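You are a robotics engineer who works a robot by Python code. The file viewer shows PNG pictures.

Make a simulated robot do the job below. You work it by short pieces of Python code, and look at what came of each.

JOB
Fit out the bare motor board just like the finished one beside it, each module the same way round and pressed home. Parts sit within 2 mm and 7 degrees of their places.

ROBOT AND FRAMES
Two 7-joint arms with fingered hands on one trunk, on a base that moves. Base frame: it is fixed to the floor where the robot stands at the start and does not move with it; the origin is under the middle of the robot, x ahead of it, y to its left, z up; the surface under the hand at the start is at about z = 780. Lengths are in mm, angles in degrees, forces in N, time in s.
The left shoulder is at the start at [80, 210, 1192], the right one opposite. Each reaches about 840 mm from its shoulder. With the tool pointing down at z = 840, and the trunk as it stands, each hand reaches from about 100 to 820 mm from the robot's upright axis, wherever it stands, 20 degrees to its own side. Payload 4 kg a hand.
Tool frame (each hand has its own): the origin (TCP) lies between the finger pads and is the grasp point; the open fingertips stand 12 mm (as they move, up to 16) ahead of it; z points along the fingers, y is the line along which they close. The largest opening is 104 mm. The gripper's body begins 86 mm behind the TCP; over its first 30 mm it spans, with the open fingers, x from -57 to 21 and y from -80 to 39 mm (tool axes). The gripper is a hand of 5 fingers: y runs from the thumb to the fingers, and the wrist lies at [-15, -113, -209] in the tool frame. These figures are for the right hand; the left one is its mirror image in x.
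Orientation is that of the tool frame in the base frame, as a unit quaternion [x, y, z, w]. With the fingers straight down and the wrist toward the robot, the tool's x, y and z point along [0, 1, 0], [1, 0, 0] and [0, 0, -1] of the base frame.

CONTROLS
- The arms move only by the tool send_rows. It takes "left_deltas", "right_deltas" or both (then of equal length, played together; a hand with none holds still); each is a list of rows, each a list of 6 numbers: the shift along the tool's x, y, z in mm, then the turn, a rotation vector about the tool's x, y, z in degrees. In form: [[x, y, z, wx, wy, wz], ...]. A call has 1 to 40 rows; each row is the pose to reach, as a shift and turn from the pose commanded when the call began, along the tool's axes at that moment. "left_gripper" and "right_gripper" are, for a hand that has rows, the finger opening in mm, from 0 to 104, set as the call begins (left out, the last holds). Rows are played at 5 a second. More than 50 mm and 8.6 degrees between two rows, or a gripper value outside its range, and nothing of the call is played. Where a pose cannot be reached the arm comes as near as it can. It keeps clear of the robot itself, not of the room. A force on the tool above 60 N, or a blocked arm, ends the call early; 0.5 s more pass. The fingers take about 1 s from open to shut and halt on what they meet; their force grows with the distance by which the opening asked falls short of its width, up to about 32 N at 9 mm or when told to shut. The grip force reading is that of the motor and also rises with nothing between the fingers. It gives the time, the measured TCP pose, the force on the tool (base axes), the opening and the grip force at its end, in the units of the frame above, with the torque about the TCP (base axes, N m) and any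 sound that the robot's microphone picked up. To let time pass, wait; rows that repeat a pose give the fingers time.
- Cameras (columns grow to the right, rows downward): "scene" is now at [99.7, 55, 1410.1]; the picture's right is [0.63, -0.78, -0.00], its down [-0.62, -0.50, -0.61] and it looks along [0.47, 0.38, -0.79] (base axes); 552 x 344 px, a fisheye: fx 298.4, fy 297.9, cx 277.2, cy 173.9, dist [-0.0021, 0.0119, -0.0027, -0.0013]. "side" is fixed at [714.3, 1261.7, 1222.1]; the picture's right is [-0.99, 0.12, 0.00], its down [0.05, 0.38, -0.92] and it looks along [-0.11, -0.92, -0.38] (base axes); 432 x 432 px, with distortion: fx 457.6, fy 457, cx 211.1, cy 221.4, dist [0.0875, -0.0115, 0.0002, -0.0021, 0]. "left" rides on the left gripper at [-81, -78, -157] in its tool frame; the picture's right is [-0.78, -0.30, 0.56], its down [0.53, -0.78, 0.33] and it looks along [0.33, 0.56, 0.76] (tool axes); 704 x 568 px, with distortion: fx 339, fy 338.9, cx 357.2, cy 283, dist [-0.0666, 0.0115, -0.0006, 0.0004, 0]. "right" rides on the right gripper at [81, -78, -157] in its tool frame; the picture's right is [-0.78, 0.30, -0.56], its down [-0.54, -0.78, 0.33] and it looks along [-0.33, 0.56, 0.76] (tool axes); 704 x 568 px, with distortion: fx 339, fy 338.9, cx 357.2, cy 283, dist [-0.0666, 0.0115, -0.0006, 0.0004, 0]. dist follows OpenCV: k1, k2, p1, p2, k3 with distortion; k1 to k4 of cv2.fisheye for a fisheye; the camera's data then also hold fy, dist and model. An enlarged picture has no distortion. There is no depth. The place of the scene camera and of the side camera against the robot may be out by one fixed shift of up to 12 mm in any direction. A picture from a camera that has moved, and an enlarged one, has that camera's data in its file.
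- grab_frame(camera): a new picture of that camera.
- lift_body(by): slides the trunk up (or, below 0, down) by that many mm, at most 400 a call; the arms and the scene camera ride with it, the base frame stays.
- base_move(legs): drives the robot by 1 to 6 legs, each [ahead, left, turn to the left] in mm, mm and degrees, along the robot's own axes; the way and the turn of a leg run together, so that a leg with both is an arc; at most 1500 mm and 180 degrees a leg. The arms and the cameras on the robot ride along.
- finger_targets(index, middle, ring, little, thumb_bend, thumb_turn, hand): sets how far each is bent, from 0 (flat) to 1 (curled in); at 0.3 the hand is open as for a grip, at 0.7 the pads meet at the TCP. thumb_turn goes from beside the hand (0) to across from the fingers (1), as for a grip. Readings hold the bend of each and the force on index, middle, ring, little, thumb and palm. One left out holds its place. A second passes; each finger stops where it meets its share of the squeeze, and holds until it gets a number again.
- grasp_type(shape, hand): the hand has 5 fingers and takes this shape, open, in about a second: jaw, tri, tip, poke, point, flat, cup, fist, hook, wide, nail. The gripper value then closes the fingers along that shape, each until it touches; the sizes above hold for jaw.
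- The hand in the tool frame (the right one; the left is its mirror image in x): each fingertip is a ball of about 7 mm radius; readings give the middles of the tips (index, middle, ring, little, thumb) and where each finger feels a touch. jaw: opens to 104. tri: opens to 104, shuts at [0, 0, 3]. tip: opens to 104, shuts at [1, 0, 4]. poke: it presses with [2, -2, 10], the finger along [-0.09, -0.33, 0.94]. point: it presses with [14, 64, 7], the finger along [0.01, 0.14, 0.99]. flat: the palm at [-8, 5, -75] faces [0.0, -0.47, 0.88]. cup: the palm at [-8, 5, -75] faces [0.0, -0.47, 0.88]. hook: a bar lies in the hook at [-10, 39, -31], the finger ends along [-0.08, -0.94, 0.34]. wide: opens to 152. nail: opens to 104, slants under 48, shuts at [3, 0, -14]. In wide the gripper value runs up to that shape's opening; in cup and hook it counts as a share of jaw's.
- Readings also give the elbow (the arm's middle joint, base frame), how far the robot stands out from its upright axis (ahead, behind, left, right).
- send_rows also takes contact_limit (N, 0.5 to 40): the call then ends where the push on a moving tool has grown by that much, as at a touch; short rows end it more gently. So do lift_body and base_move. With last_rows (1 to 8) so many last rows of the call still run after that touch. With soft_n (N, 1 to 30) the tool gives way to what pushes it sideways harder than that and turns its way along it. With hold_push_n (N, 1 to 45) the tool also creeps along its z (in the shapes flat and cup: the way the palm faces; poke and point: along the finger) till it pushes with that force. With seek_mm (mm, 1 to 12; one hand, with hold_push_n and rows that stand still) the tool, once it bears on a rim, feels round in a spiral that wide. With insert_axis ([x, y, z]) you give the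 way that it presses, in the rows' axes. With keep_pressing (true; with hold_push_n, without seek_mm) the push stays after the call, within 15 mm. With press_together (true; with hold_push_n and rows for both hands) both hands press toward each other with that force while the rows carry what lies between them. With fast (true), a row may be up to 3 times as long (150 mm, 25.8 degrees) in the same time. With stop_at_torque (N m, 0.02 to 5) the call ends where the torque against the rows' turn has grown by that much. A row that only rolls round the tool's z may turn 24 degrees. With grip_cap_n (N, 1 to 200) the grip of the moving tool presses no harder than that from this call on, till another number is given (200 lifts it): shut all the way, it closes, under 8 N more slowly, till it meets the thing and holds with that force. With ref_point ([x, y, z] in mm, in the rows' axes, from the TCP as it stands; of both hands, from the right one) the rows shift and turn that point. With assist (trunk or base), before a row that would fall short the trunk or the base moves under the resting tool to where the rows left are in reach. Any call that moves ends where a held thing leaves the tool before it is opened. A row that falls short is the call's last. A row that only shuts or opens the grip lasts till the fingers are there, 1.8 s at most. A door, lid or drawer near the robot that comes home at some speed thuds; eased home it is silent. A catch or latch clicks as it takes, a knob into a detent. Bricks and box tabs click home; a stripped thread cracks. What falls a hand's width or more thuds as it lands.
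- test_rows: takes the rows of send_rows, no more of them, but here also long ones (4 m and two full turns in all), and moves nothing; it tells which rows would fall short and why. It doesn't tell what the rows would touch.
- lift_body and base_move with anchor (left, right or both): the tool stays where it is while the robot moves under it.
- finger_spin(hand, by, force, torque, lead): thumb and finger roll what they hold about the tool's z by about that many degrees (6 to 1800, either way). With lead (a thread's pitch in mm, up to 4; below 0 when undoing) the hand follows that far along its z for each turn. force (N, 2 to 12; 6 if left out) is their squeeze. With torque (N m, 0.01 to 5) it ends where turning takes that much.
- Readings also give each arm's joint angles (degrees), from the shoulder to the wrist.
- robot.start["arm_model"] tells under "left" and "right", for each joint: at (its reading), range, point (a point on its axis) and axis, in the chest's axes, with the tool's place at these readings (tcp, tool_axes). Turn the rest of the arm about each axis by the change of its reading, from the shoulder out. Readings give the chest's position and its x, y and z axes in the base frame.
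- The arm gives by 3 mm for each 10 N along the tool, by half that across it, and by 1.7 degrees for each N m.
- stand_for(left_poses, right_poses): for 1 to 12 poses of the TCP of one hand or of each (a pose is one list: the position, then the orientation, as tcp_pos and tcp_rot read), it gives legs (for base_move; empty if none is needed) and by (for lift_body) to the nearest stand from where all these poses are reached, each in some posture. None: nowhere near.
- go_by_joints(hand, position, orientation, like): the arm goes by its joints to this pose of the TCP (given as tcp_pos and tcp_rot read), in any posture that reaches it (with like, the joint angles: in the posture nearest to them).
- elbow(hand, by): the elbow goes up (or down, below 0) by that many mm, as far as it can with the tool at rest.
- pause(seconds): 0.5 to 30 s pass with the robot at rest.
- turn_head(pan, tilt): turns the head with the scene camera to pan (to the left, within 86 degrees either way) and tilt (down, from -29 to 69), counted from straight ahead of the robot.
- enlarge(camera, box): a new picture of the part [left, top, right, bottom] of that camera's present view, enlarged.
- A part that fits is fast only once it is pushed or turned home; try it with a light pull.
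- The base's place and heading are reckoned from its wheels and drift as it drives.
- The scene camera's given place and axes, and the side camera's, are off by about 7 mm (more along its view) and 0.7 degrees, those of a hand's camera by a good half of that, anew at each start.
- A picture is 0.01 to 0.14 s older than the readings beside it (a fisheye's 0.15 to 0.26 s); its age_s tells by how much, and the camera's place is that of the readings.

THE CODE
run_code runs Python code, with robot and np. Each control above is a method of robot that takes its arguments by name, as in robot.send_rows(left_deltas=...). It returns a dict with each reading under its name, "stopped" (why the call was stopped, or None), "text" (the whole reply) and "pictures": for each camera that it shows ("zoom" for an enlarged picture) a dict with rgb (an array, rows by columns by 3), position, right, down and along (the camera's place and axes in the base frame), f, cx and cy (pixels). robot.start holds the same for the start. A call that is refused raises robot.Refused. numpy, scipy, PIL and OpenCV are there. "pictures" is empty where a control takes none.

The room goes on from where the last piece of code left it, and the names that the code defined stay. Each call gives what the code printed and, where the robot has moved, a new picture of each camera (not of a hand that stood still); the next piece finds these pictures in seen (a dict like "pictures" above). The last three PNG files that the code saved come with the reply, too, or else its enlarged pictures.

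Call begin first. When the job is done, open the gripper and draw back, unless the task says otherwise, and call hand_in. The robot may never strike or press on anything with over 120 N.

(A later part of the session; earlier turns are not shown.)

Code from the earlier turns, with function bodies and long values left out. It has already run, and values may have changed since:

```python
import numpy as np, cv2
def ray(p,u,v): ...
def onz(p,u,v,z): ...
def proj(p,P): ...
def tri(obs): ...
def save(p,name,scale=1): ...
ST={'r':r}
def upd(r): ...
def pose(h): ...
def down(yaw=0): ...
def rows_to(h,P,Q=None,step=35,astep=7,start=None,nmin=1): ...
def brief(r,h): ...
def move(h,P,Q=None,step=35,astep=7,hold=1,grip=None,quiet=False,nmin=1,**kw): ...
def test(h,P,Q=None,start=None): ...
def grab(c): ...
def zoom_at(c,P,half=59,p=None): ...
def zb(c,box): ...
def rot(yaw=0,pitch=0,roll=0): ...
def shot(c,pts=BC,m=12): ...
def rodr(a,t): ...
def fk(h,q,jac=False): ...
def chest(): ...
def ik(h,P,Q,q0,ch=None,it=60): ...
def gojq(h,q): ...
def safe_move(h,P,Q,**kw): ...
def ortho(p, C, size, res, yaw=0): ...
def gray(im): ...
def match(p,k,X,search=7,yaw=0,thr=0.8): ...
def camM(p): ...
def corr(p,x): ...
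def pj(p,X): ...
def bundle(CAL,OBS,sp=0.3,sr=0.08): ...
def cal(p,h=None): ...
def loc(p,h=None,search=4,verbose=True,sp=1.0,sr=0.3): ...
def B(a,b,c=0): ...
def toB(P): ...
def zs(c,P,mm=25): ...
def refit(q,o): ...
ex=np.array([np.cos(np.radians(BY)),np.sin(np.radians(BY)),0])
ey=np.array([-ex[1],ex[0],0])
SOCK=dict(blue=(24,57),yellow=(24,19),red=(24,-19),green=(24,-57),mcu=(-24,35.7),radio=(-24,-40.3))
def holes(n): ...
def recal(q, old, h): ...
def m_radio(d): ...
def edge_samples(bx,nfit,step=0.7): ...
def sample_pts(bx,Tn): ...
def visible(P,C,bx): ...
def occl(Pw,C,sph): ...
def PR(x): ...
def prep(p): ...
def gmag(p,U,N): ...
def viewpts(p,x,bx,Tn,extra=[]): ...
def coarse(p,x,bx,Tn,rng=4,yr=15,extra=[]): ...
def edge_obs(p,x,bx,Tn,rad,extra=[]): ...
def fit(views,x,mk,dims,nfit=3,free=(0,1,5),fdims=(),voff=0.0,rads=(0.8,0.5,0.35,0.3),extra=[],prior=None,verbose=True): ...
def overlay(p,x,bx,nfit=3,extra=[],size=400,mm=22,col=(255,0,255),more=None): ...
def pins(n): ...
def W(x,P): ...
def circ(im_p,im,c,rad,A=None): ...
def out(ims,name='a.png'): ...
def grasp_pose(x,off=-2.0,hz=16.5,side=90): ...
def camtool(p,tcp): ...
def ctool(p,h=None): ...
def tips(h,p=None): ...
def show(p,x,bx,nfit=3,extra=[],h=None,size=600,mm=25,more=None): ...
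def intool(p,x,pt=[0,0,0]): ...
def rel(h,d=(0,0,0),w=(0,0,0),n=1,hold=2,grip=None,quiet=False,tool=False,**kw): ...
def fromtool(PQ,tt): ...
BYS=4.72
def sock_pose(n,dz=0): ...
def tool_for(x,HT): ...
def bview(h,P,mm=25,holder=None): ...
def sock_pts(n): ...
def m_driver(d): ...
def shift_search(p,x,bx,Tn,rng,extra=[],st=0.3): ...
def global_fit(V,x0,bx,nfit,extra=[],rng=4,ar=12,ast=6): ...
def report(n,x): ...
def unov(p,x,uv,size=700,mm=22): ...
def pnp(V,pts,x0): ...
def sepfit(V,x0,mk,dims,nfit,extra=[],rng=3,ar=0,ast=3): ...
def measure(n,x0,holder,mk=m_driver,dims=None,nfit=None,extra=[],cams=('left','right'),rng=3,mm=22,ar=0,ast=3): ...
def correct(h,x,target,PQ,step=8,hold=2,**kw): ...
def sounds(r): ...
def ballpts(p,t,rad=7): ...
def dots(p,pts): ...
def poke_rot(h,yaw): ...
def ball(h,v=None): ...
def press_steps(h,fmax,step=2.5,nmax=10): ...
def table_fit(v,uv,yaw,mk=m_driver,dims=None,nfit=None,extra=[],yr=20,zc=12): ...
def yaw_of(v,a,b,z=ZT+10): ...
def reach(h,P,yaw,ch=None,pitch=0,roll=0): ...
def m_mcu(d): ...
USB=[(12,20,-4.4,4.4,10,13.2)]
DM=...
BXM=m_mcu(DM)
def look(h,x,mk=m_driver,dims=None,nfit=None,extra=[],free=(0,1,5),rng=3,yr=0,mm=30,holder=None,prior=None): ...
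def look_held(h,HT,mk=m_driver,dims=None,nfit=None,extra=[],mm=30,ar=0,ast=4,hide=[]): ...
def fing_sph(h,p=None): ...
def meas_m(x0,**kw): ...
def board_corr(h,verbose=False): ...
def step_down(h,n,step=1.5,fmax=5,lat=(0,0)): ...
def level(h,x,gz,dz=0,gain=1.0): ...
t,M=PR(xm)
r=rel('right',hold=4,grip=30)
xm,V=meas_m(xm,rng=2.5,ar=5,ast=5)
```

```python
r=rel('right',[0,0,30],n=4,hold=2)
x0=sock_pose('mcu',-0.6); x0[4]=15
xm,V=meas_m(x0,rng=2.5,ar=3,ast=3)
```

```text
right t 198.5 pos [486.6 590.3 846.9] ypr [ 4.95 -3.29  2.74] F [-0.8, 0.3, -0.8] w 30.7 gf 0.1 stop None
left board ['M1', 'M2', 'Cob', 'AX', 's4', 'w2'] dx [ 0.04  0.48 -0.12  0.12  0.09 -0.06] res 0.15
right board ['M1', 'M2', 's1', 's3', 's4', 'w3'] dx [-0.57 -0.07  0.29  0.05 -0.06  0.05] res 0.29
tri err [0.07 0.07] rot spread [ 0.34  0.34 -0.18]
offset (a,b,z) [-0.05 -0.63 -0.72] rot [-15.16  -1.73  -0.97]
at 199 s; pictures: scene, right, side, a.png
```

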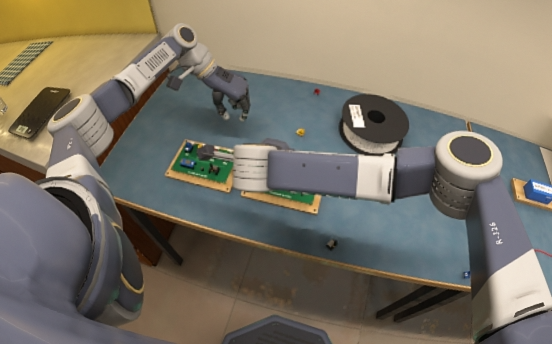

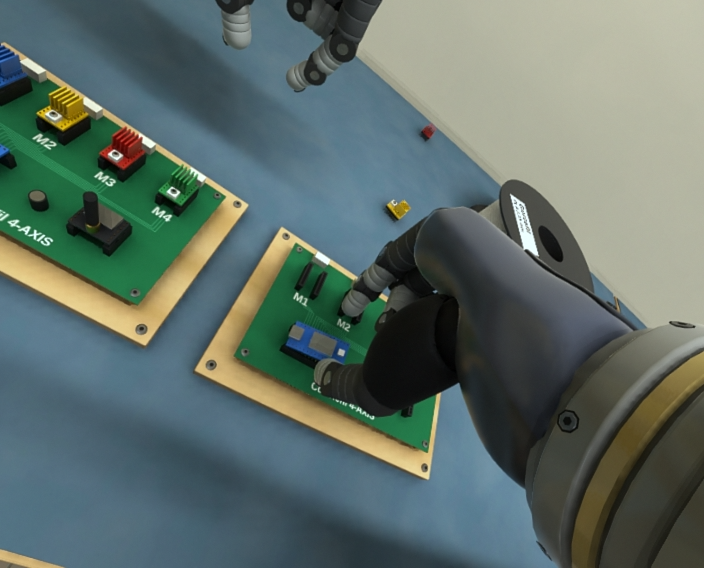

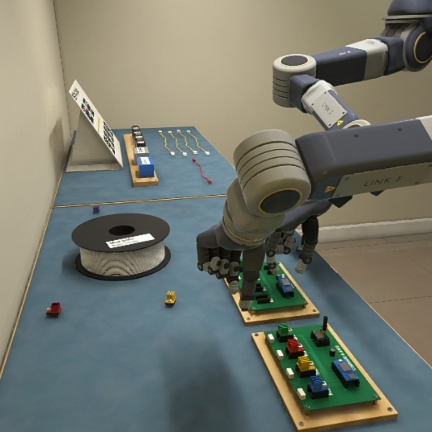

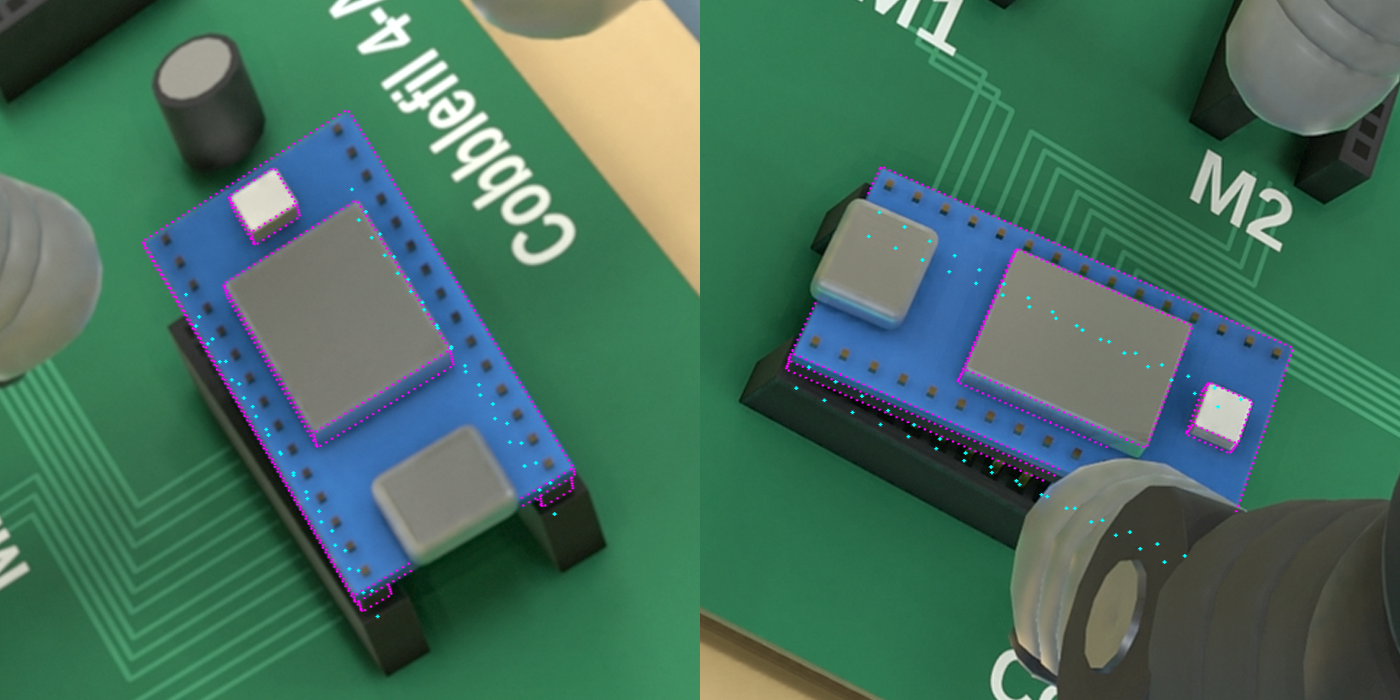

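```python
r=rel('right',[0,0,20],n=2,hold=0)
Q2=rot(BYS+90)
r=safe_move('right',B(*SOCK['mcu'],55),Q2,astep=6,hold=1,grip=0,grip_cap_n=6)
r=upd(robot.pause(seconds=1.5)); print(r['right_fingertips'],r['right_finger forces'],r['right_joint angles'])
tp=np.array(r['right_fingertips'])[[0,4]].mean(0)
cen=B(SOCK['mcu'][0],SOCK['mcu'][1]+1.8,13.3+7+6)
r=move('right',cen-Q2.apply(tp),Q2,step=8,hold=3)
xm,V=meas_m(xm,rng=1.5)
print('tips rel socket',[toB(t)-np.r_[SOCK['mcu'],0] for t in tips('right',V[1])[[0,4]]])
out([show(v,xm,BXM,5,USB,mm=34,size=700,more=np.vstack([ballpts(v,t) for t in tips('right',V[1])[[0,4]]])) for v in V])
```

```text
right t 199.4 pos [488.5 589.2 864.9] ypr [ 4.95 -3.29  2.74] F [0.3, 0.3, -0.1] w 30.7 gf 0.1 stop None
right t 203.0 pos [488.4 591.5 865.4] ypr [94.59  0.13  0.34] F [-0.1, 0.0, 0.5] w 0.2 gf 6.1 stop None
[[2.9, 1.9, 4.3], [-8.5, -4.4, -47.0], [-25.4, -7.8, -54.7], [-36.3, -8.2, -62.6], [-0.8, -8.7, 3.4]] [0.0, 0.0, 0.1, 0.0, 0.0, 0.1] [-5.7, 77.1, -93.4, 58.1, 103.6, -49.0, -39.5]
right t 206.1 pos [489.6 597.8 839.3] ypr [94.59 -0.24 -0.33] F [-1.0, 0.0, 0.9] w 0.2 gf 6.1 stop None
left board ['M1', 'M2', 'Cob', 's4'] dx [ 0.46  0.52 -0.35  0.1   0.01 -0.08] res 0.67
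right board ['M2', 'M3', 'M4', 'Cob', 'AX', 's3', 's4', 'w3'] dx [ 0.95 -0.22  0.27  0.07 -0.07  0.04] res 0.89
tri err [0.01 0.01] rot spread [-0.89  0.83 -0.18]
offset (a,b,z) [ 0.05 -0.71 -0.31] rot [-16.31  -2.22  -0.82]
tips rel socket [array([-1.05,  8.54, 25.29]), array([ 2.66, -2.06, 26.23])]
at 207 s; pictures: scene, right, side, a.png
```

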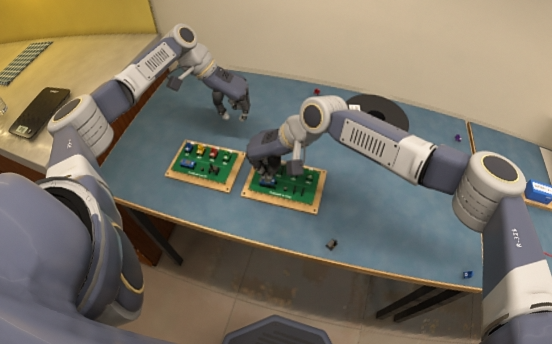

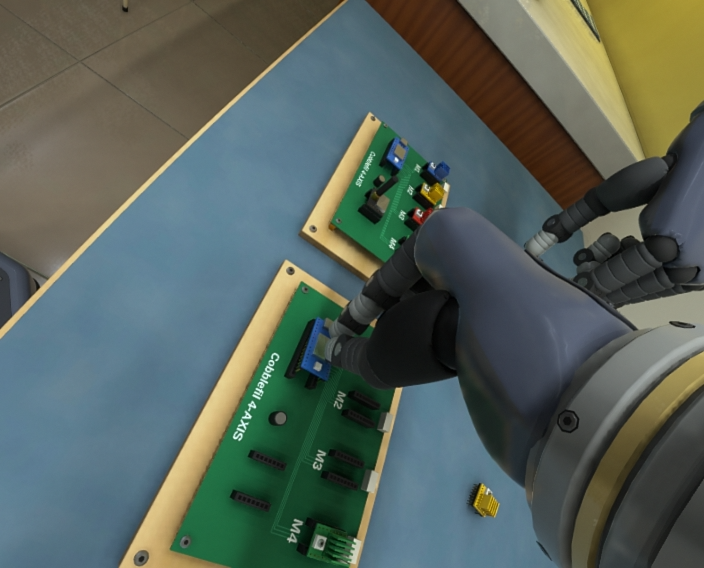

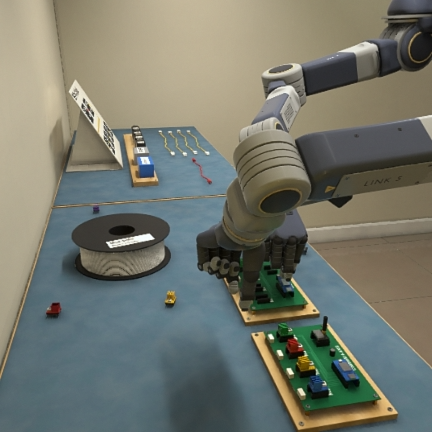

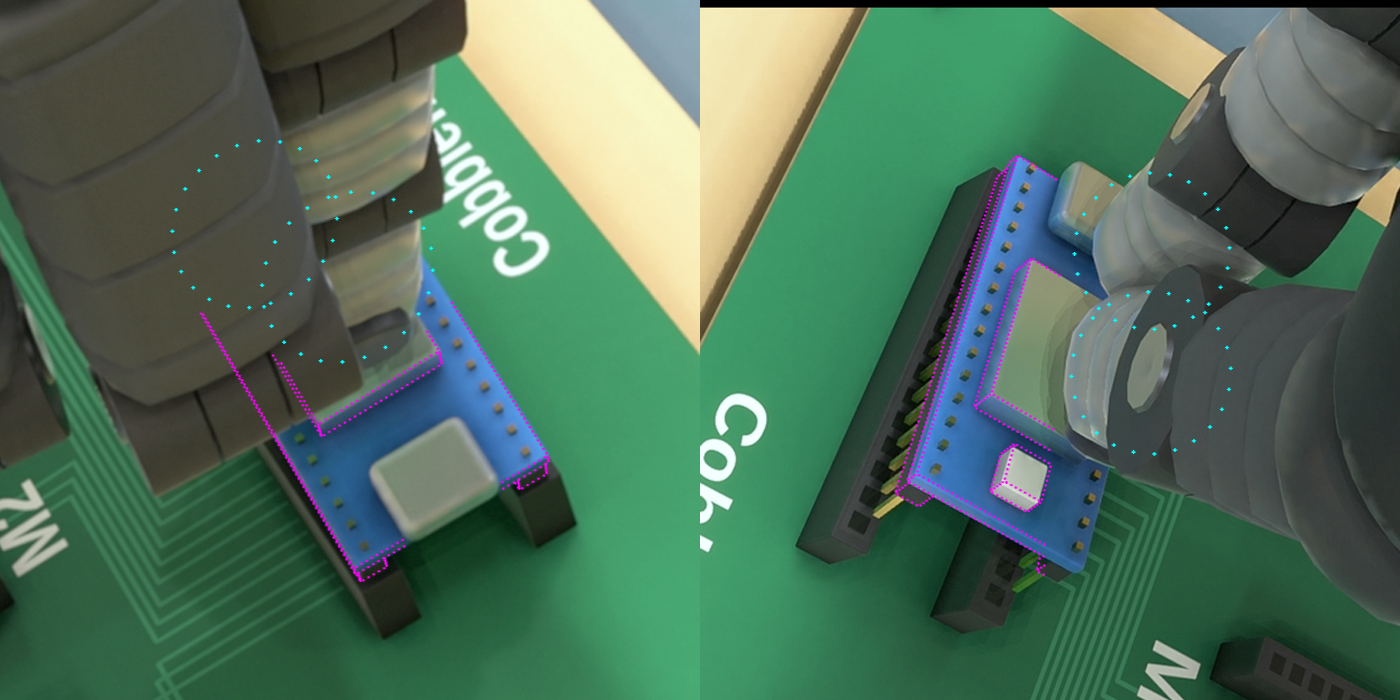

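```python
def meas_own(h,n,x0,mk,dims,nfit,extra,mm=30,ar=4,ast=4,rng=2.5):
    # one camera: the pins' centre is taken to stay over the socket, which fixes the depth
    v=bview(h,W(x0,[0,0,5]),mm+4,h); x,xs=sepfit([v],x0,mk,dims,nfit,extra,rng,ar,ast)
    o=v['position']; d=x[:3]-o; s=sock_pose(n)[:3]; k=((s-o)[:2]@d[:2])/(d[:2]@d[:2]); x[:3]=o+k*d; report(n,x)
    print('tips rel socket',[toB(t)-np.r_[SOCK[n],0] for t in tips(h,v)[[0,4]]])
    out([show(v,x,mk(dims),nfit,extra,mm=mm,size=700,h=h)]); return x,v
r=rel('right',-1.0*ex-1.4*ey+[0,0,-2],hold=2)
r=rel('right',[0,0,-2.5],n=3,hold=3); print(r['right_mean force'],r['right_finger forces'])
r=rel('right',-3.0*ey+[0,0,-2.0],n=4,hold=3); print(r['right_mean force'],r['right_finger forces'],r.get('right_touch'))
x0=sock_pose('mcu',-0.7); x0[4]=5
xm,v=meas_own('right','mcu',x0,m_mcu,DM,5,USB,ar=8,ast=8)
```

```text
right t 210.1 pos [488.1 595.4 837.8] ypr [94.59 -0.24 -0.33] F [0.2, -0.5, 0.4] w 0.2 gf 5.9 stop None
right t 211.8 pos [488.8 595.7 834.5] ypr [94.59 -0.24 -0.33] F [0.8, -1.3, 2.7] w 0.2 gf 4.9 stop None
[0.07, -1.04, 1.75] [0.0, 0.1, 0.0, 0.0, 0.1, 0.0]
right t 213.4 pos [489.5 592.1 831.5] ypr [94.59 -0.24 -0.33] F [0.3, -0.9, 1.3] w 0.2 gf 4.2 stop None
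[0.16, 0.04, 0.96] [0.0, 0.0, 0.0, 0.0, 0.0, 0.0] None
right board ['M2', 'M3', 'M4', 'Cob', 'AX', 's3', 's4', 'w3'] dx [ 0.03 -0.73  2.28  0.05  0.03  0.01] res 0.38
tri err [0] rot spread [-0. -0. -0.]
offset (a,b,z) [ 1.55 -1.52  4.88] rot [  7.39 -17.21   0.35]
tips rel socket [array([-2.83,  1.36, 18.83]), array([ 1.27, -7.54, 19.07])]
at 214 s; pictures: scene, right, side, a.png
```

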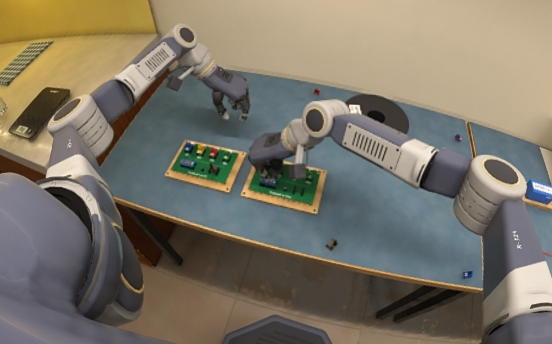

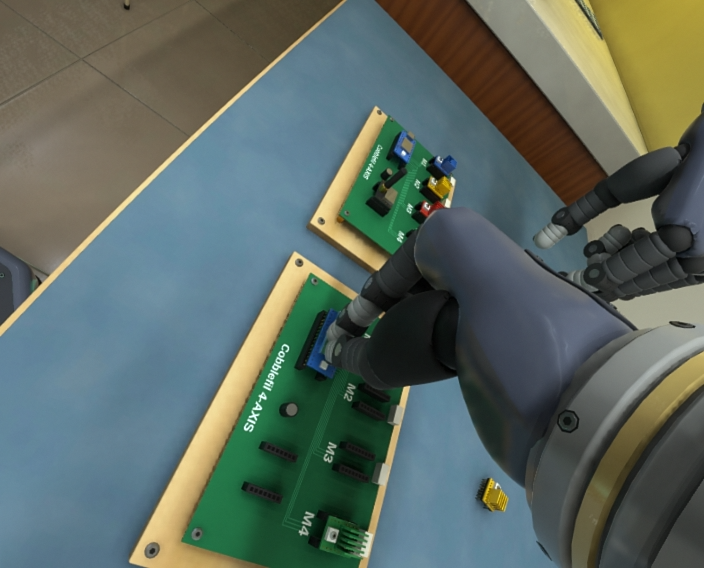

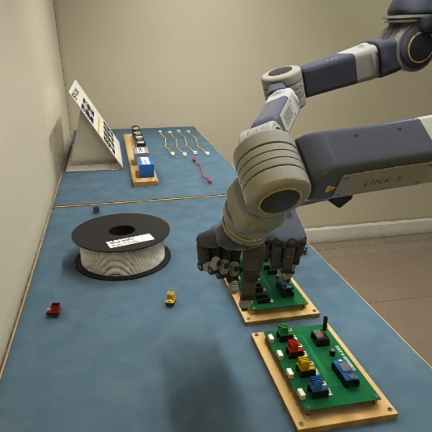

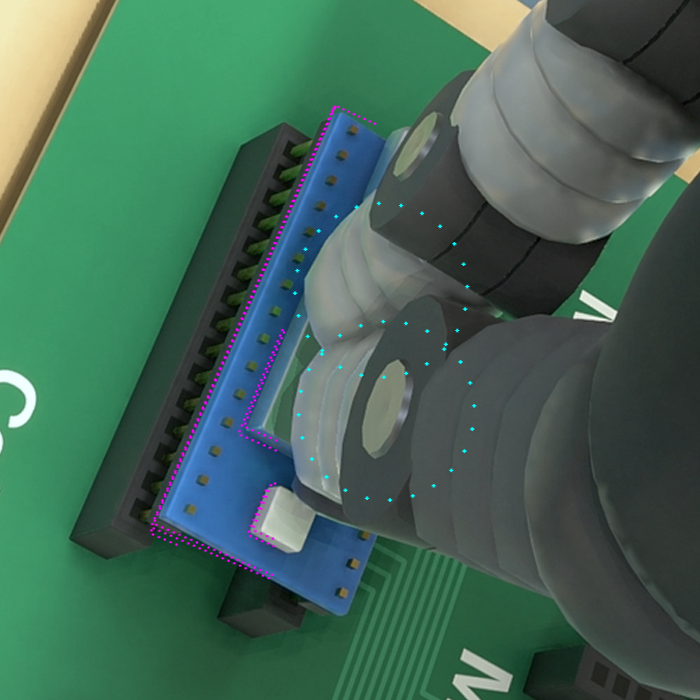

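```python
def hand_sph(h,v):
    P,Q=ctool(v,h); s=-1 if h=='right' else 1
    return fing_sph(h,v)+[(P+Q.apply([s*xx,yy,zz]),11) for xx in(10,27,40) for yy,zz in((10,-35),(25,-28),(35,-45),(40,-65))]
def meas_in(n,holder,mk,dims,nfit,extra=[],cams=('left','right'),mm=30,z0=-1,pr=12,rr=6):
    bx=mk(dims); sp=sock_pose(n); Tn=edge_samples(bx,nfit,1.0)
    V=[bview(c,W(sp,[0,0,3]),mm+4) for c in cams]
    if holder:
        sph=hand_sph(holder,V[cams.index(holder)])
        for v in V: v['sph']=fing_sph(holder,v) if v['hand']==holder else sph
    best=[]
    for v in V: prep(v)
    G3=np.array([a*ex+b*ey+[0,0,z] for a in(-.4,0,.4) for b in(-.6,-.3,0,.3) for z in np.arange(-6.8,1.1,0.3)])
    for p_ in np.arange(-pr,pr+.1,2):
        for r_ in np.arange(-rr,rr+.1,2):
            x=sp.copy(); x[2]+=z0; x[3]=r_; x[4]=p_; s=0; cnt=0
            for v in V:
                P,U,N,vis,sc=viewpts(v,x,bx,Tn,extra)
                if vis.sum()<5: continue
                c=W(x,[0,0,10]); sh=pj(v,c+G3-[0,0,z0])-pj(v,c)
                s=s+np.sqrt(gmag(v,U[vis][None]+sh[:,None],np.broadcast_to(N[vis][None],(len(sh),vis.sum(),2)))).sum(1); cnt+=vis.sum()
            i=np.argmax(s); x[:3]=sp[:3]+G3[i]; best.append((s[i]/cnt,x))
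    x=max(best,key=lambda t:t[0])[1]
    x,_,_=fit(V,x,mk,dims,nfit=nfit,extra=extra,free=range(6),rads=(0.4,0.3,0.3),prior=(x,np.array([.1,.1,.2,1,1,1])),verbose=False); report(n,x)
    more=None
    if holder:
        tt=tips(holder,V[cams.index(holder)])[[0,4]]; t,M=PR(x); print('tips in module',((tt-t)@M).tolist())
    out([show(v,x,bx,nfit,extra,mm=mm,size=700) for v in V]); return x,V
xm,V=meas_in('mcu','right',m_mcu,DM,5,USB)
```

```text
left board ['M1', 'M2', 'Cob', 's4', 'w2'] dx [-0.19  0.02 -0.43  0.02  0.13 -0.05] res 0.85
right board ['M2', 'M3', 'M4', 'Cob', 'AX', 's3', 's4', 'w3'] dx [ 0.03 -0.73  2.28  0.05  0.03  0.02] res 0.38
offset (a,b,z) [-0.04 -0.3  -0.82] rot [3.38 2.7  0.45]
tips in module [[2.9173816449420626, 3.6996245189020396, 19.372654740796897], [-5.9816025200106635, -0.2924261393174178, 20.3378554319128]]
at 217 s; pictures: a.png
```

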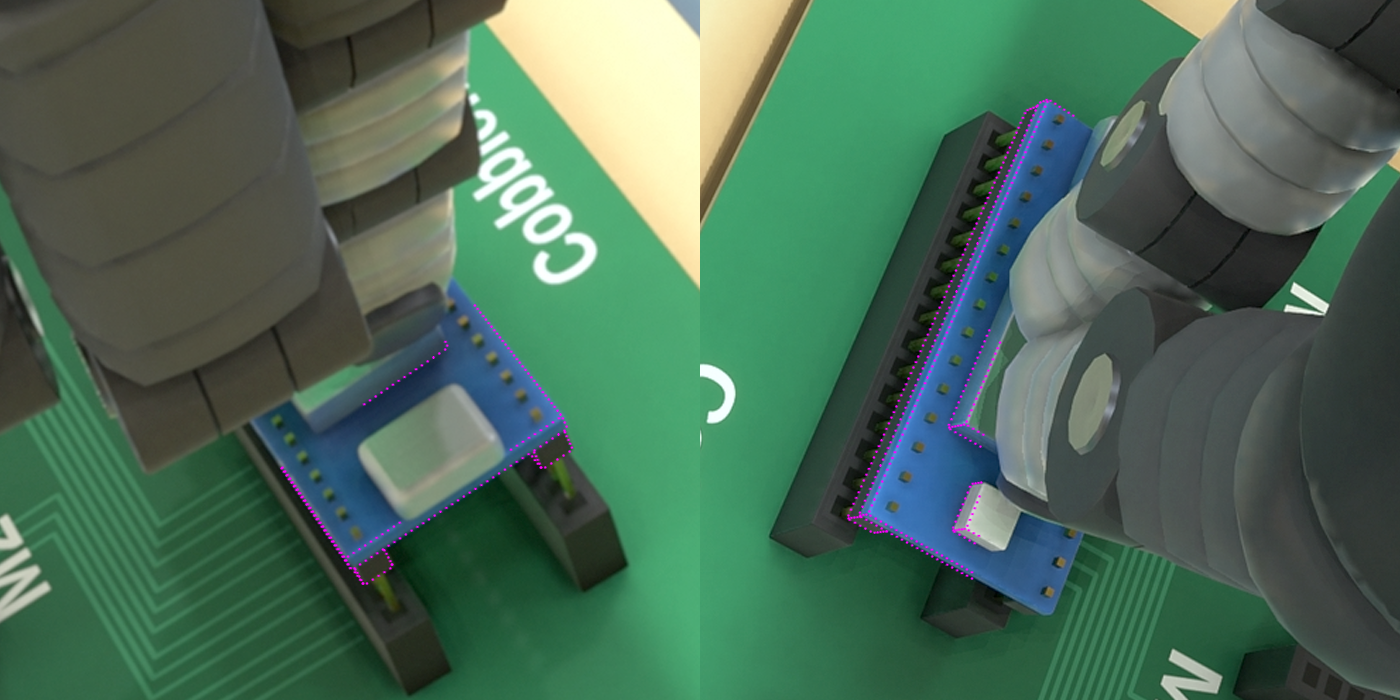

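```python
def press_steps(h,fmax,step=2.5,nmax=10,stop_snap=True):
    tot=0
    for i in range(nmax):
        r=rel(h,[0,0,-step],n=1,hold=3,quiet=True); f=np.array(r[h+'_mean force']); tot+=step; sn=sounds(r)
        print(round(tot,1),r[h+'_tcp_pos'],f,r[h+'_fingertips'][0],r[h+'_fingertips'][4],r[h+'_finger forces'],sn,r['stopped'])
        if f[2]>fmax or r['stopped'] or np.hypot(f[0],f[1])>6 or (sn and stop_snap): break
    return tot
r=rel('right',1.0*ey-0.2*ex+[0,0,-1],hold=3); print(r['right_mean force'])
press_steps('right',7,2.0,4)
xm,V=meas_in('mcu','right',m_mcu,DM,5,USB,z0=-2)
```

```text
right t 220.1 pos [489.1 593.3 832.3] ypr [94.7  -0.13 -0.45] F [0.4, -2.0, 1.9] w 0.2 gf 5.1 stop None
[0.95, -2.11, 2.51]
2.0 [489.3, 593.7, 829.7] [ 0.25 -2.44  5.73] [2.7, -1.8, 2.7] [-1.8, -9.9, 4.3] [0.0, 0.0, 0.0, 0.0, 0.0, 0.0] [] None
4.0 [488.4, 593.1, 830.3] [ 0.33 -1.63  6.91] [2.7, -1.8, 2.7] [-1.8, -9.9, 4.3] [0.1, 0.0, 0.0, 0.1, 0.0, 0.0] [] None
6.0 [488.4, 593.5, 829.9] [-0.62 -3.2   8.94] [2.7, -1.8, 2.7] [-1.8, -9.9, 4.3] [0.0, 0.0, 0.0, 0.0, 0.1, 0.0] [] None
left board ['M1', 'M2', 's4', 'w2'] dx [ 0.21 -0.01 -0.3   0.07  0.04  0.07] res 0.32
right board ['M2', 'M3', 'M4', 'Cob', 'AX', 's3', 's4', 'w3'] dx [ 1.1  -1.18  0.03  0.12  0.08  0.06] res 0.48
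offset (a,b,z) [-0.11  0.65 -2.47] rot [5.05 2.66 0.6 ]
tips in module [[2.162617833230866, 3.4035779504374037, 19.898296077667716], [-6.101189276952438, -1.03617930799144, 19.25173012440896]]
at 223 s; pictures: scene, side, a.png
```

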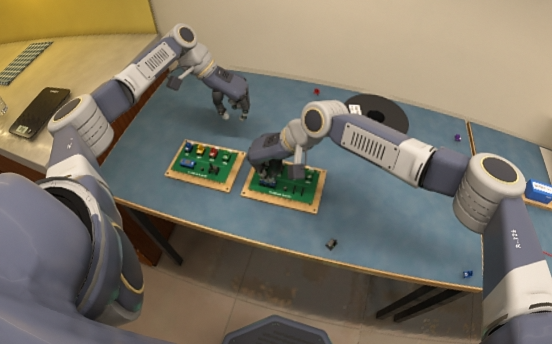

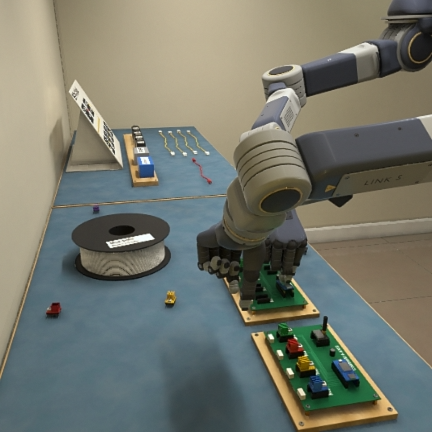

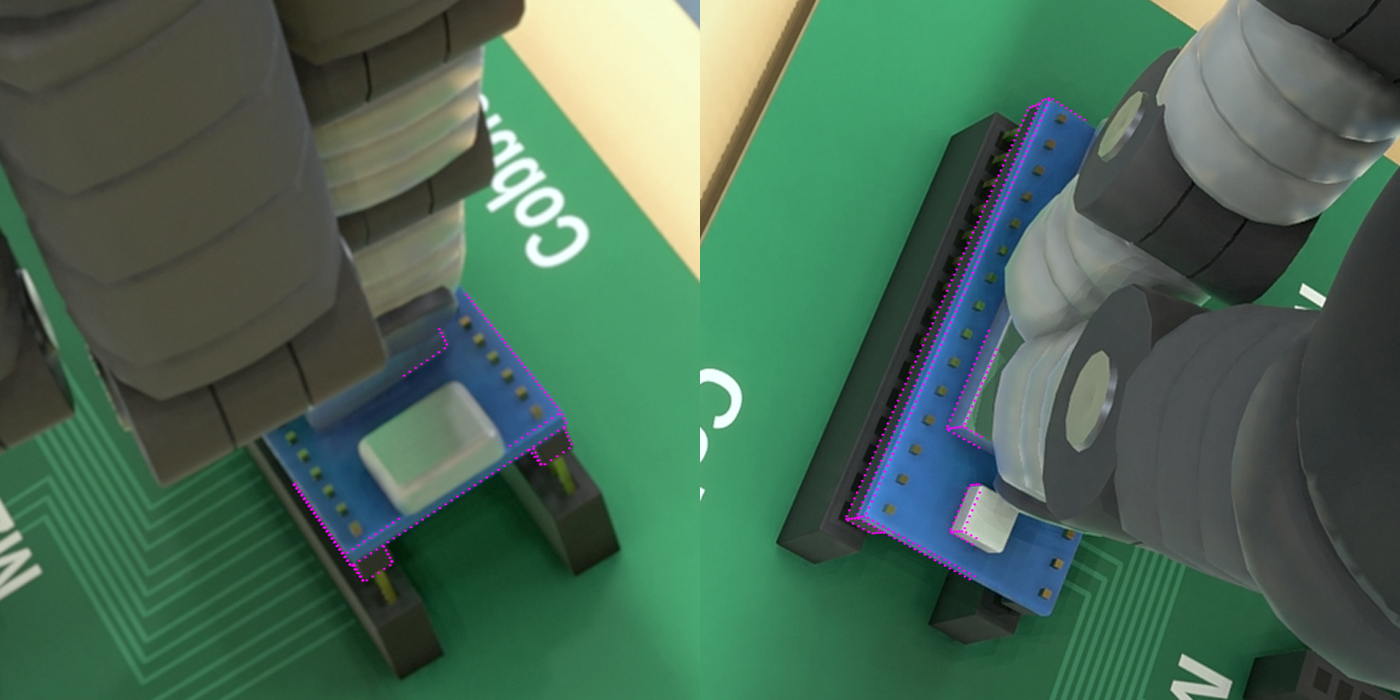

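```python
press_steps('right',18,2.0,7)
xm,V=meas_in('mcu','right',m_mcu,DM,5,USB,z0=-5)
```

```text
2.0 [487.2, 594.3, 829.1] [-0.97 -3.83 10.8 ] [3.4, -1.8, 1.6] [-2.0, -11.2, 4.2] [13.9, 0.0, 0.0, 0.0, 0.1, 0.0] [] None
4.0 [487.3, 594.3, 828.9] [-2.93 -3.62 15.47] [3.4, -1.8, 1.6] [-2.0, -11.2, 4.2] [16.1, 0.1, 0.0, 0.1, 0.1, 0.0] [] None
6.0 [486.3, 594.8, 828.6] [-1.43 -3.02 16.75] [3.4, -1.8, 1.6] [-2.2, -11.3, 5.8] [22.7, 0.0, 0.0, 0.0, 0.0, 0.0] [] None
8.0 [486.3, 595.1, 828.5] [-1.16 -3.5  19.91] [3.3, -3.3, 2.1] [-2.2, -11.3, 5.8] [23.9, 0.1, 0.1, 0.0, 0.1, 0.0] [] None
left board ['M1', 'M2', 's1', 's4', 'w2'] dx [ 0.6  -0.64 -0.88  0.15  0.01 -0.  ] res 0.57
right board ['M2', 'M3', 'M4', 'Cob', 'AX', 's3', 's4'] dx [ 0.16  0.54  0.47  0.05  0.03 -0.02] res 0.3
offset (a,b,z) [ 0.04  0.89 -3.38] rot [7.57 0.77 0.43]
tips in module [[2.9815433045920523, 4.541656669742907, 20.22782933581237], [-5.48365150641809, -0.8739376204282281, 17.591199802504317]]
at 227 s; pictures: scene, side, a.png
```

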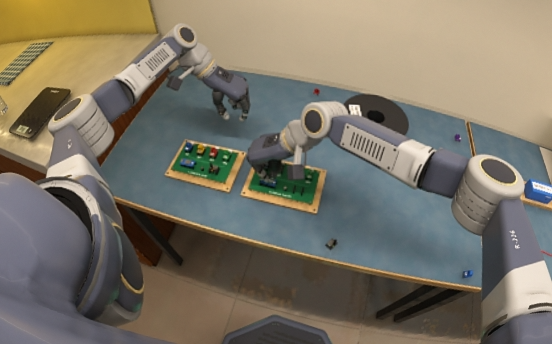

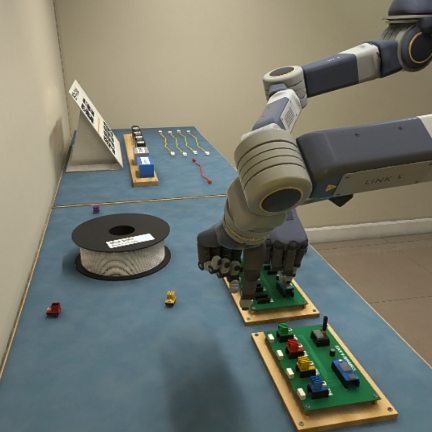

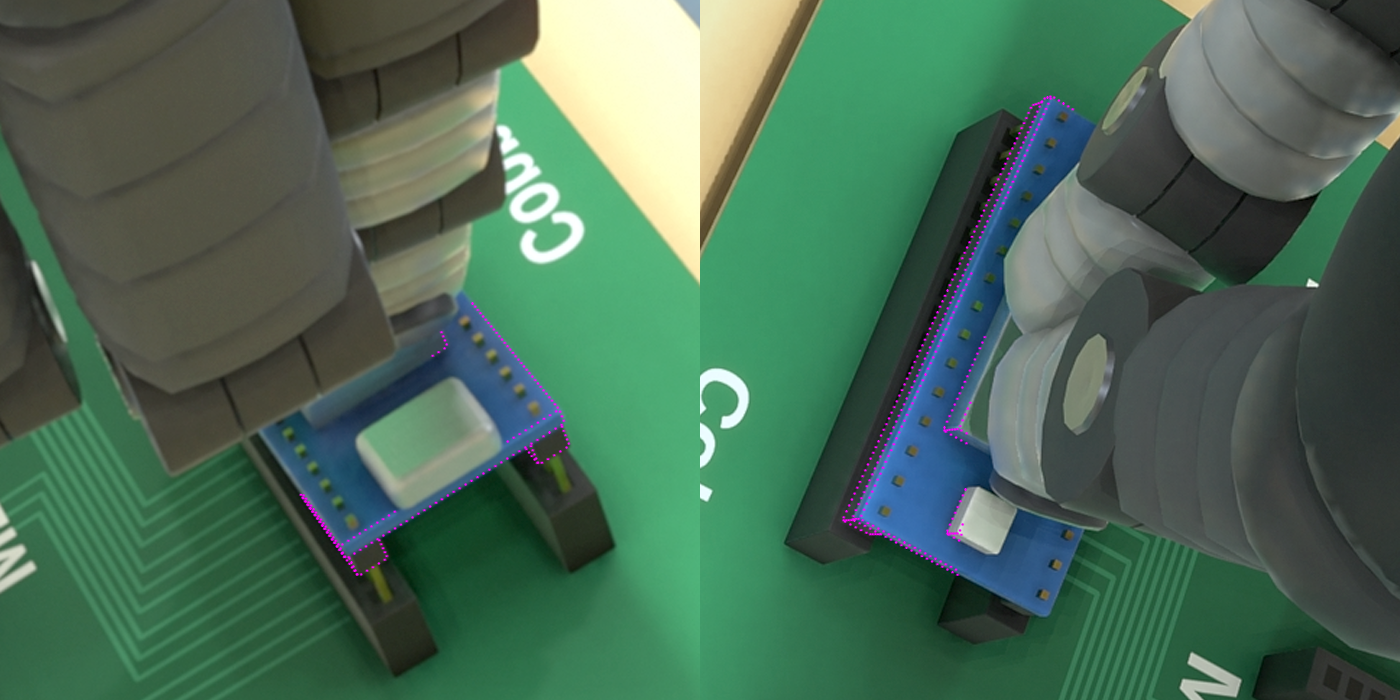

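```python
r=rel('right',[0,0,18],n=6,hold=1); print(sounds(r))
r=rel('right',[0,0,25],n=2,hold=1)
r=upd(robot.grasp_type(shape='poke',hand='right')); print(r['right_fingertips'])
r=rel('right',hold=2,grip_cap_n=200)
r=safe_move('right',B(*SOCK['mcu'],55),rot(40),hold=2)
xm,V=meas_in('mcu','right',m_mcu,DM,5,USB,z0=-3)
```

```text
right t 228.7 pos [489.6 595.6 835.9] ypr [94.59 -0.12 -0.22] F [0.1, -0.1, 0.5] w 0.2 gf 6.3 stop None
[]
right t 229.5 pos [487.3 593.8 862.1] ypr [94.59 -0.12 -0.22] F [-1.4, -0.8, -0.3] w 0.2 gf 5.8 stop None
[[2.2, 7.4, 5.7], [-8.9, -3.7, -44.0], [-24.8, -7.3, -48.8], [-38.7, -7.4, -56.0], [9.5, 0.9, -39.7]]
right t 231.9 pos [487.7 593.5 861.8] ypr [94.59 -0.12 -0.22] F [-0.1, 0.9, -0.5] w 0.2 gf 0.1 stop None
right t 234.0 pos [488.6 593.4 862.9] ypr [40.2   0.05 -0.1 ] F [0.1, -0.4, -0.1] w 0.2 gf 0.1 stop None
left board ['M1', 'M2', 'M3', 'Cob', 'AX', 's1', 's4', 'w2'] dx [-0.74  0.47  0.62  0.01  0.06 -0.03] res 0.4
right board ['M1', 'M4', 'Cob', 'AX', 's1', 's3', 's4', 'w2', 'w3'] dx [-0.58 -1.    0.2   0.07 -0.03  0.14] res 0.34
offset (a,b,z) [ 0.01  0.85 -3.42] rot [7.78 0.61 0.21]
tips in module [[10.025090212031108, 0.5914988333247172, 52.61609453133099], [16.44235376694292, 4.7306785529614634, 95.85989084612444]]
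at 234 s; pictures: scene, right, side, a.png
```

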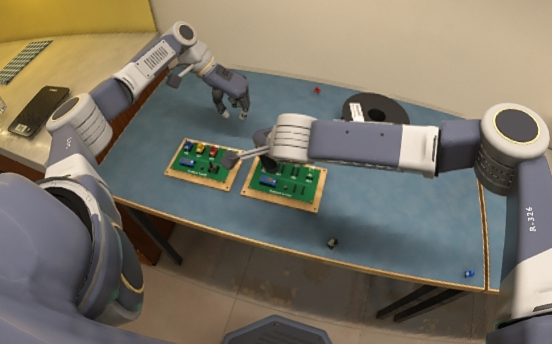

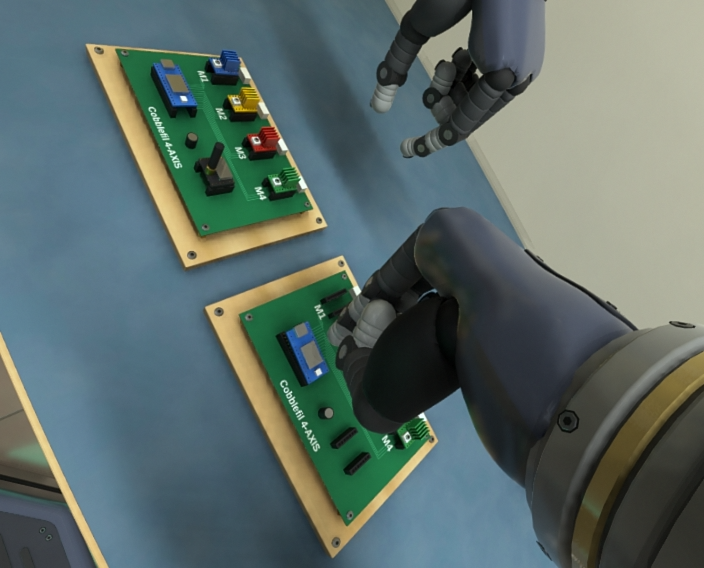

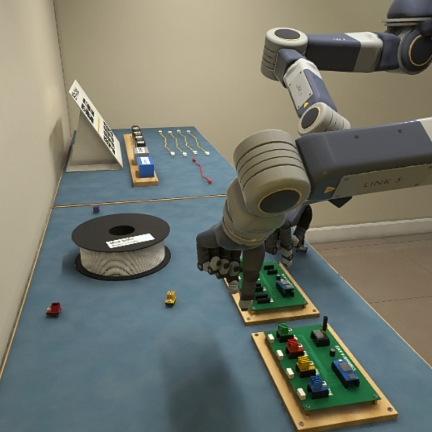

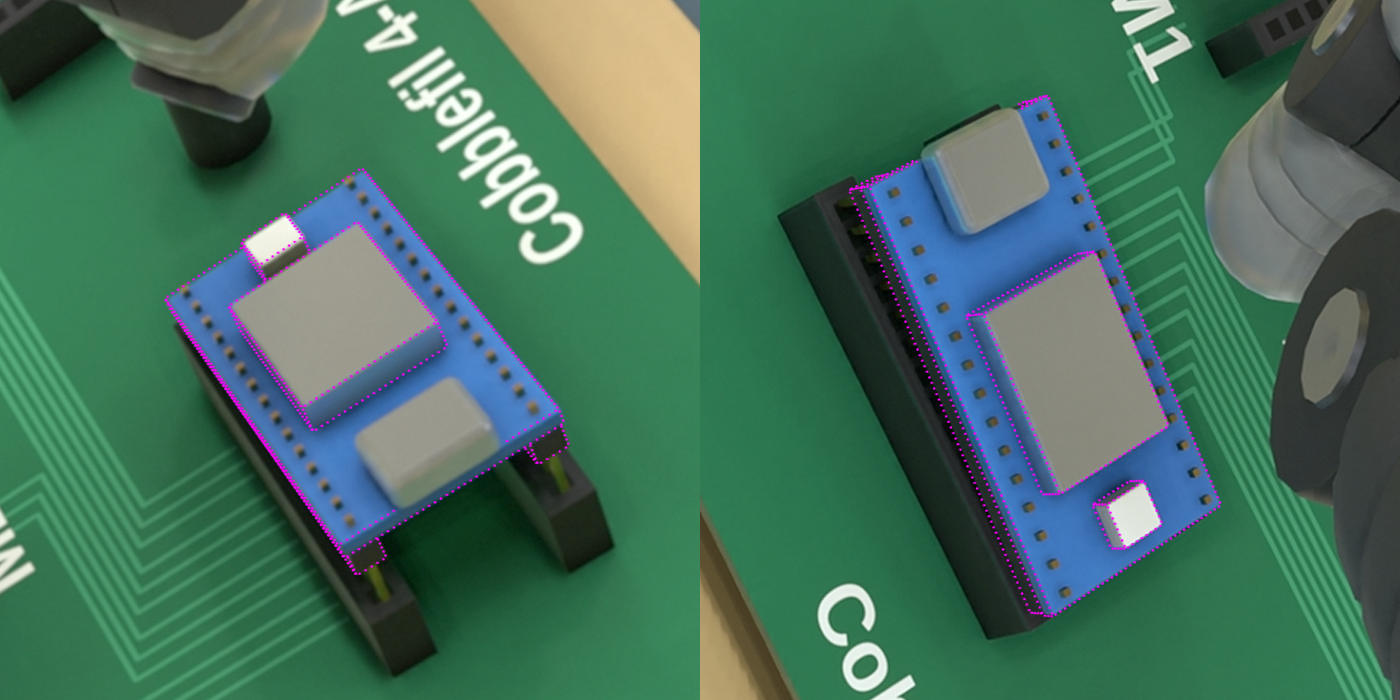

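```python
def poke_to(h,yaw,X,gap=4):
    Qp=poke_rot(h,yaw); tp=np.array(ST['r'][h+'_fingertips'][0]); tgt=np.array(X)+[0,0,7+gap]
    r=safe_move(h,tgt+[0,0,18]-Qp.apply(tp),Qp,hold=1,astep=5)
    if r is None: raise Exception('no reach')
    r=move(h,tgt-Qp.apply(tp),Qp,hold=2,step=6)
    v=bview(h,tgt,30); b=ball(h,v); d=tgt-b; print('ball error',d)
    r=rel(h,d,hold=3)
    v=bview(h,tgt,30); b=ball(h,v); print('ball error',tgt-b); return v,b
X=W(xm,[3,0,12.9])
v,b=poke_to('right',70,X+0*ey)
vl=bview('left',b,30)
out([dots(p,np.vstack([ballpts(p,b),[X]])) for p in(v,vl)])
```

```text
right t 236.9 pos [490.5 590.2 849. ] ypr [70.49 -4.25 19.04] F [-0.2, -0.4, 0.3] w 0.2 gf 0.1 stop None
right t 238.1 pos [492.  592.2 832.3] ypr [70.93 -4.06 19.07] F [0.1, 1.1, -0.5] w 0.2 gf 0.0 stop None
right board ['M3', 'M4', 'Cob', 'AX', 's2', 's4'] dx [ 0.23 -0.38 -0.2   0.11 -0.06  0.09] res 0.21
ball error [-0.77 -1.75 -0.38]
right t 239.0 pos [490.7 590.6 832.3] ypr [71.02 -3.91 18.98] F [0.3, -0.7, 0.9] w 0.2 gf 0.2 stop None
right board ['M3', 'M4', 'Cob', 'AX', 's2', 's4'] dx [ 0.59 -0.37  0.27  0.03 -0.03  0.04] res 0.26
ball error [0.26 0.13 0.35]
left board ['M1', 'M2', 'Cob', 's4', 'w2'] dx [-0.85  0.46  0.65  0.    0.08 -0.03] res 0.69
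at 239 s; pictures: scene, right, side, a.png
```

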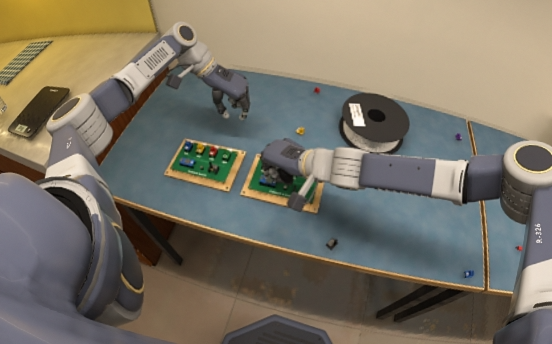

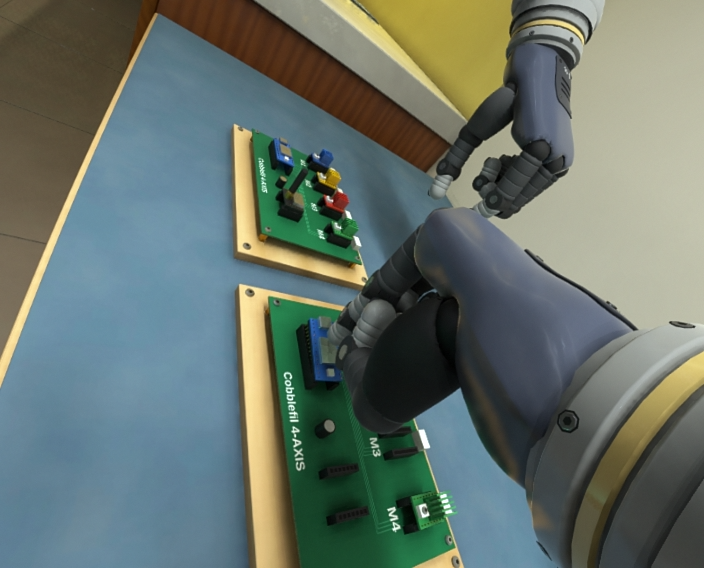

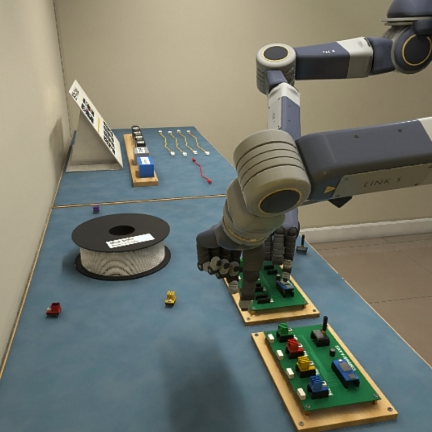

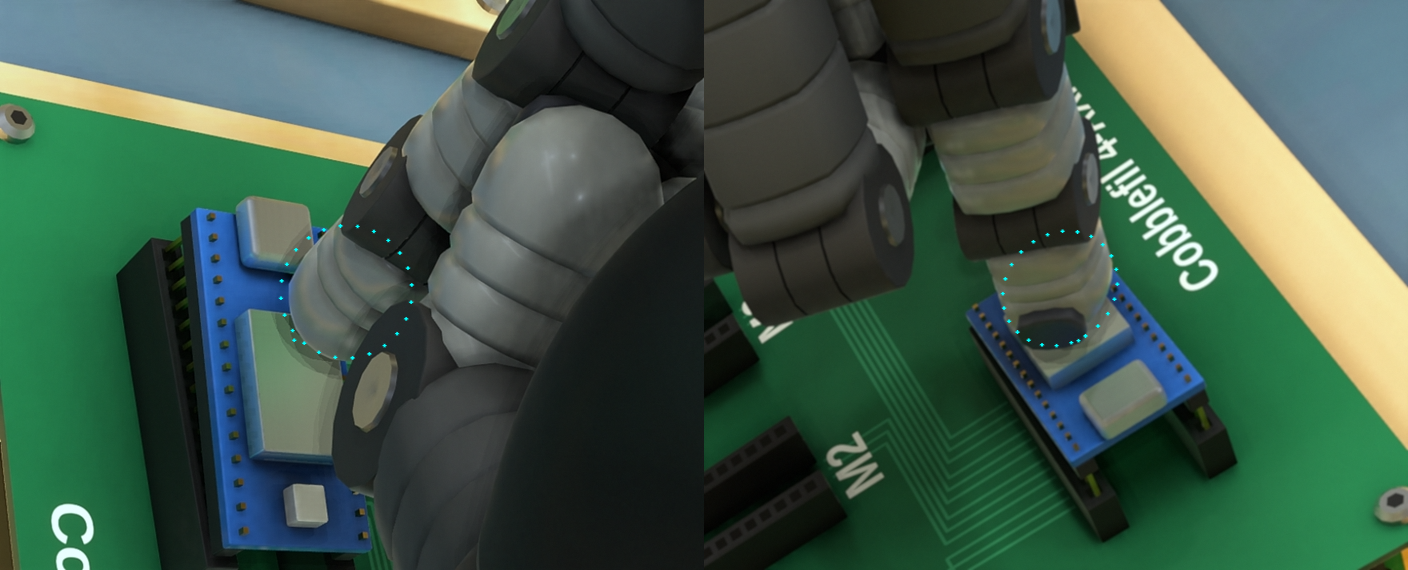

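```python
r=rel('right',[0,0,-3]+0.8*ey,hold=1)
press_steps('right',20,2.2,11)
xm,V=meas_in('mcu','right',m_mcu,DM,5,USB,z0=-5)
```

```text
right t 239.7 pos [490.9 592.1 828.6] ypr [71.04 -4.02 18.96] F [0.4, 0.6, 0.2] w 0.2 gf 0.0 stop None
2.2 [490.6, 591.8, 827.7] [0.21 0.04 0.12] [3.1, 0.0, 3.1] [6.0, -3.2, -40.6] [0.3, 0.1, 0.0, 0.0, 0.0, 0.0] [] None
4.4 [491.3, 591.0, 827.0] [-0.36 -0.17  3.18] [2.0, 0.3, 3.1] [6.0, -3.2, -40.6] [3.8, 0.0, 0.1, 0.1, 0.0, 0.1] [] None
6.6 [491.0, 591.0, 825.9] [1.08 0.13 5.55] [1.9, -0.7, 2.8] [6.2, -3.7, -40.7] [5.3, 0.0, 0.0, 0.1, 0.1, 0.0] [] None
8.8 [490.8, 590.8, 826.3] [-0.03 -2.08 11.21] [2.3, 0.1, 2.2] [5.5, -2.8, -41.1] [10.9, 0.1, 0.0, 0.0, 0.0, 0.0] [] None
11.0 [490.7, 590.5, 826.2] [-0.23 -3.2  14.52] [1.8, 1.5, 3.6] [5.5, -2.8, -41.1] [14.2, 0.0, 0.1, 0.0, 0.0, 0.0] [] None
13.2 [490.9, 590.6, 826.1] [-0.93 -3.78 19.4 ] [1.8, 1.5, 3.6] [5.5, -2.8, -41.1] [18.6, 0.1, 0.0, 0.1, 0.0, 0.0] [] None
15.4 [492.6, 591.5, 825.2] [ 0.68 -3.02 19.56] [1.4, 0.0, 2.7] [5.5, -2.8, -41.1] [19.5, 0.1, 0.1, 0.1, 0.1, 0.0] [] None
17.6 [491.1, 592.5, 820.8] [ 0.62 -0.82 18.78] [2.6, 1.1, 3.5] [5.5, -2.8, -41.1] [17.9, 0.0, 0.0, 0.0, 0.0, 0.0] ['heard: snap'] None
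left board ['M1', 'M2', 'Cob', 's4', 'w2'] dx [ 0.47  0.39 -0.1   0.    0.02 -0.09] res 0.6
right board ['M3', 'M4', 'Cob', 'AX', 's2', 's4'] dx [ 0.34 -1.1   0.4   0.01 -0.03  0.02] res 0.26
offset (a,b,z) [ 0.4  -0.12 -6.07] rot [-0.27 -1.5  -0.15]
tips in module [[4.256247540957401, -0.7390208282980689, 15.645102863699647], [-13.014158596513788, 6.692258014385415, 56.379476144862124]]
at 248 s; pictures: scene, right, side, a.png
```

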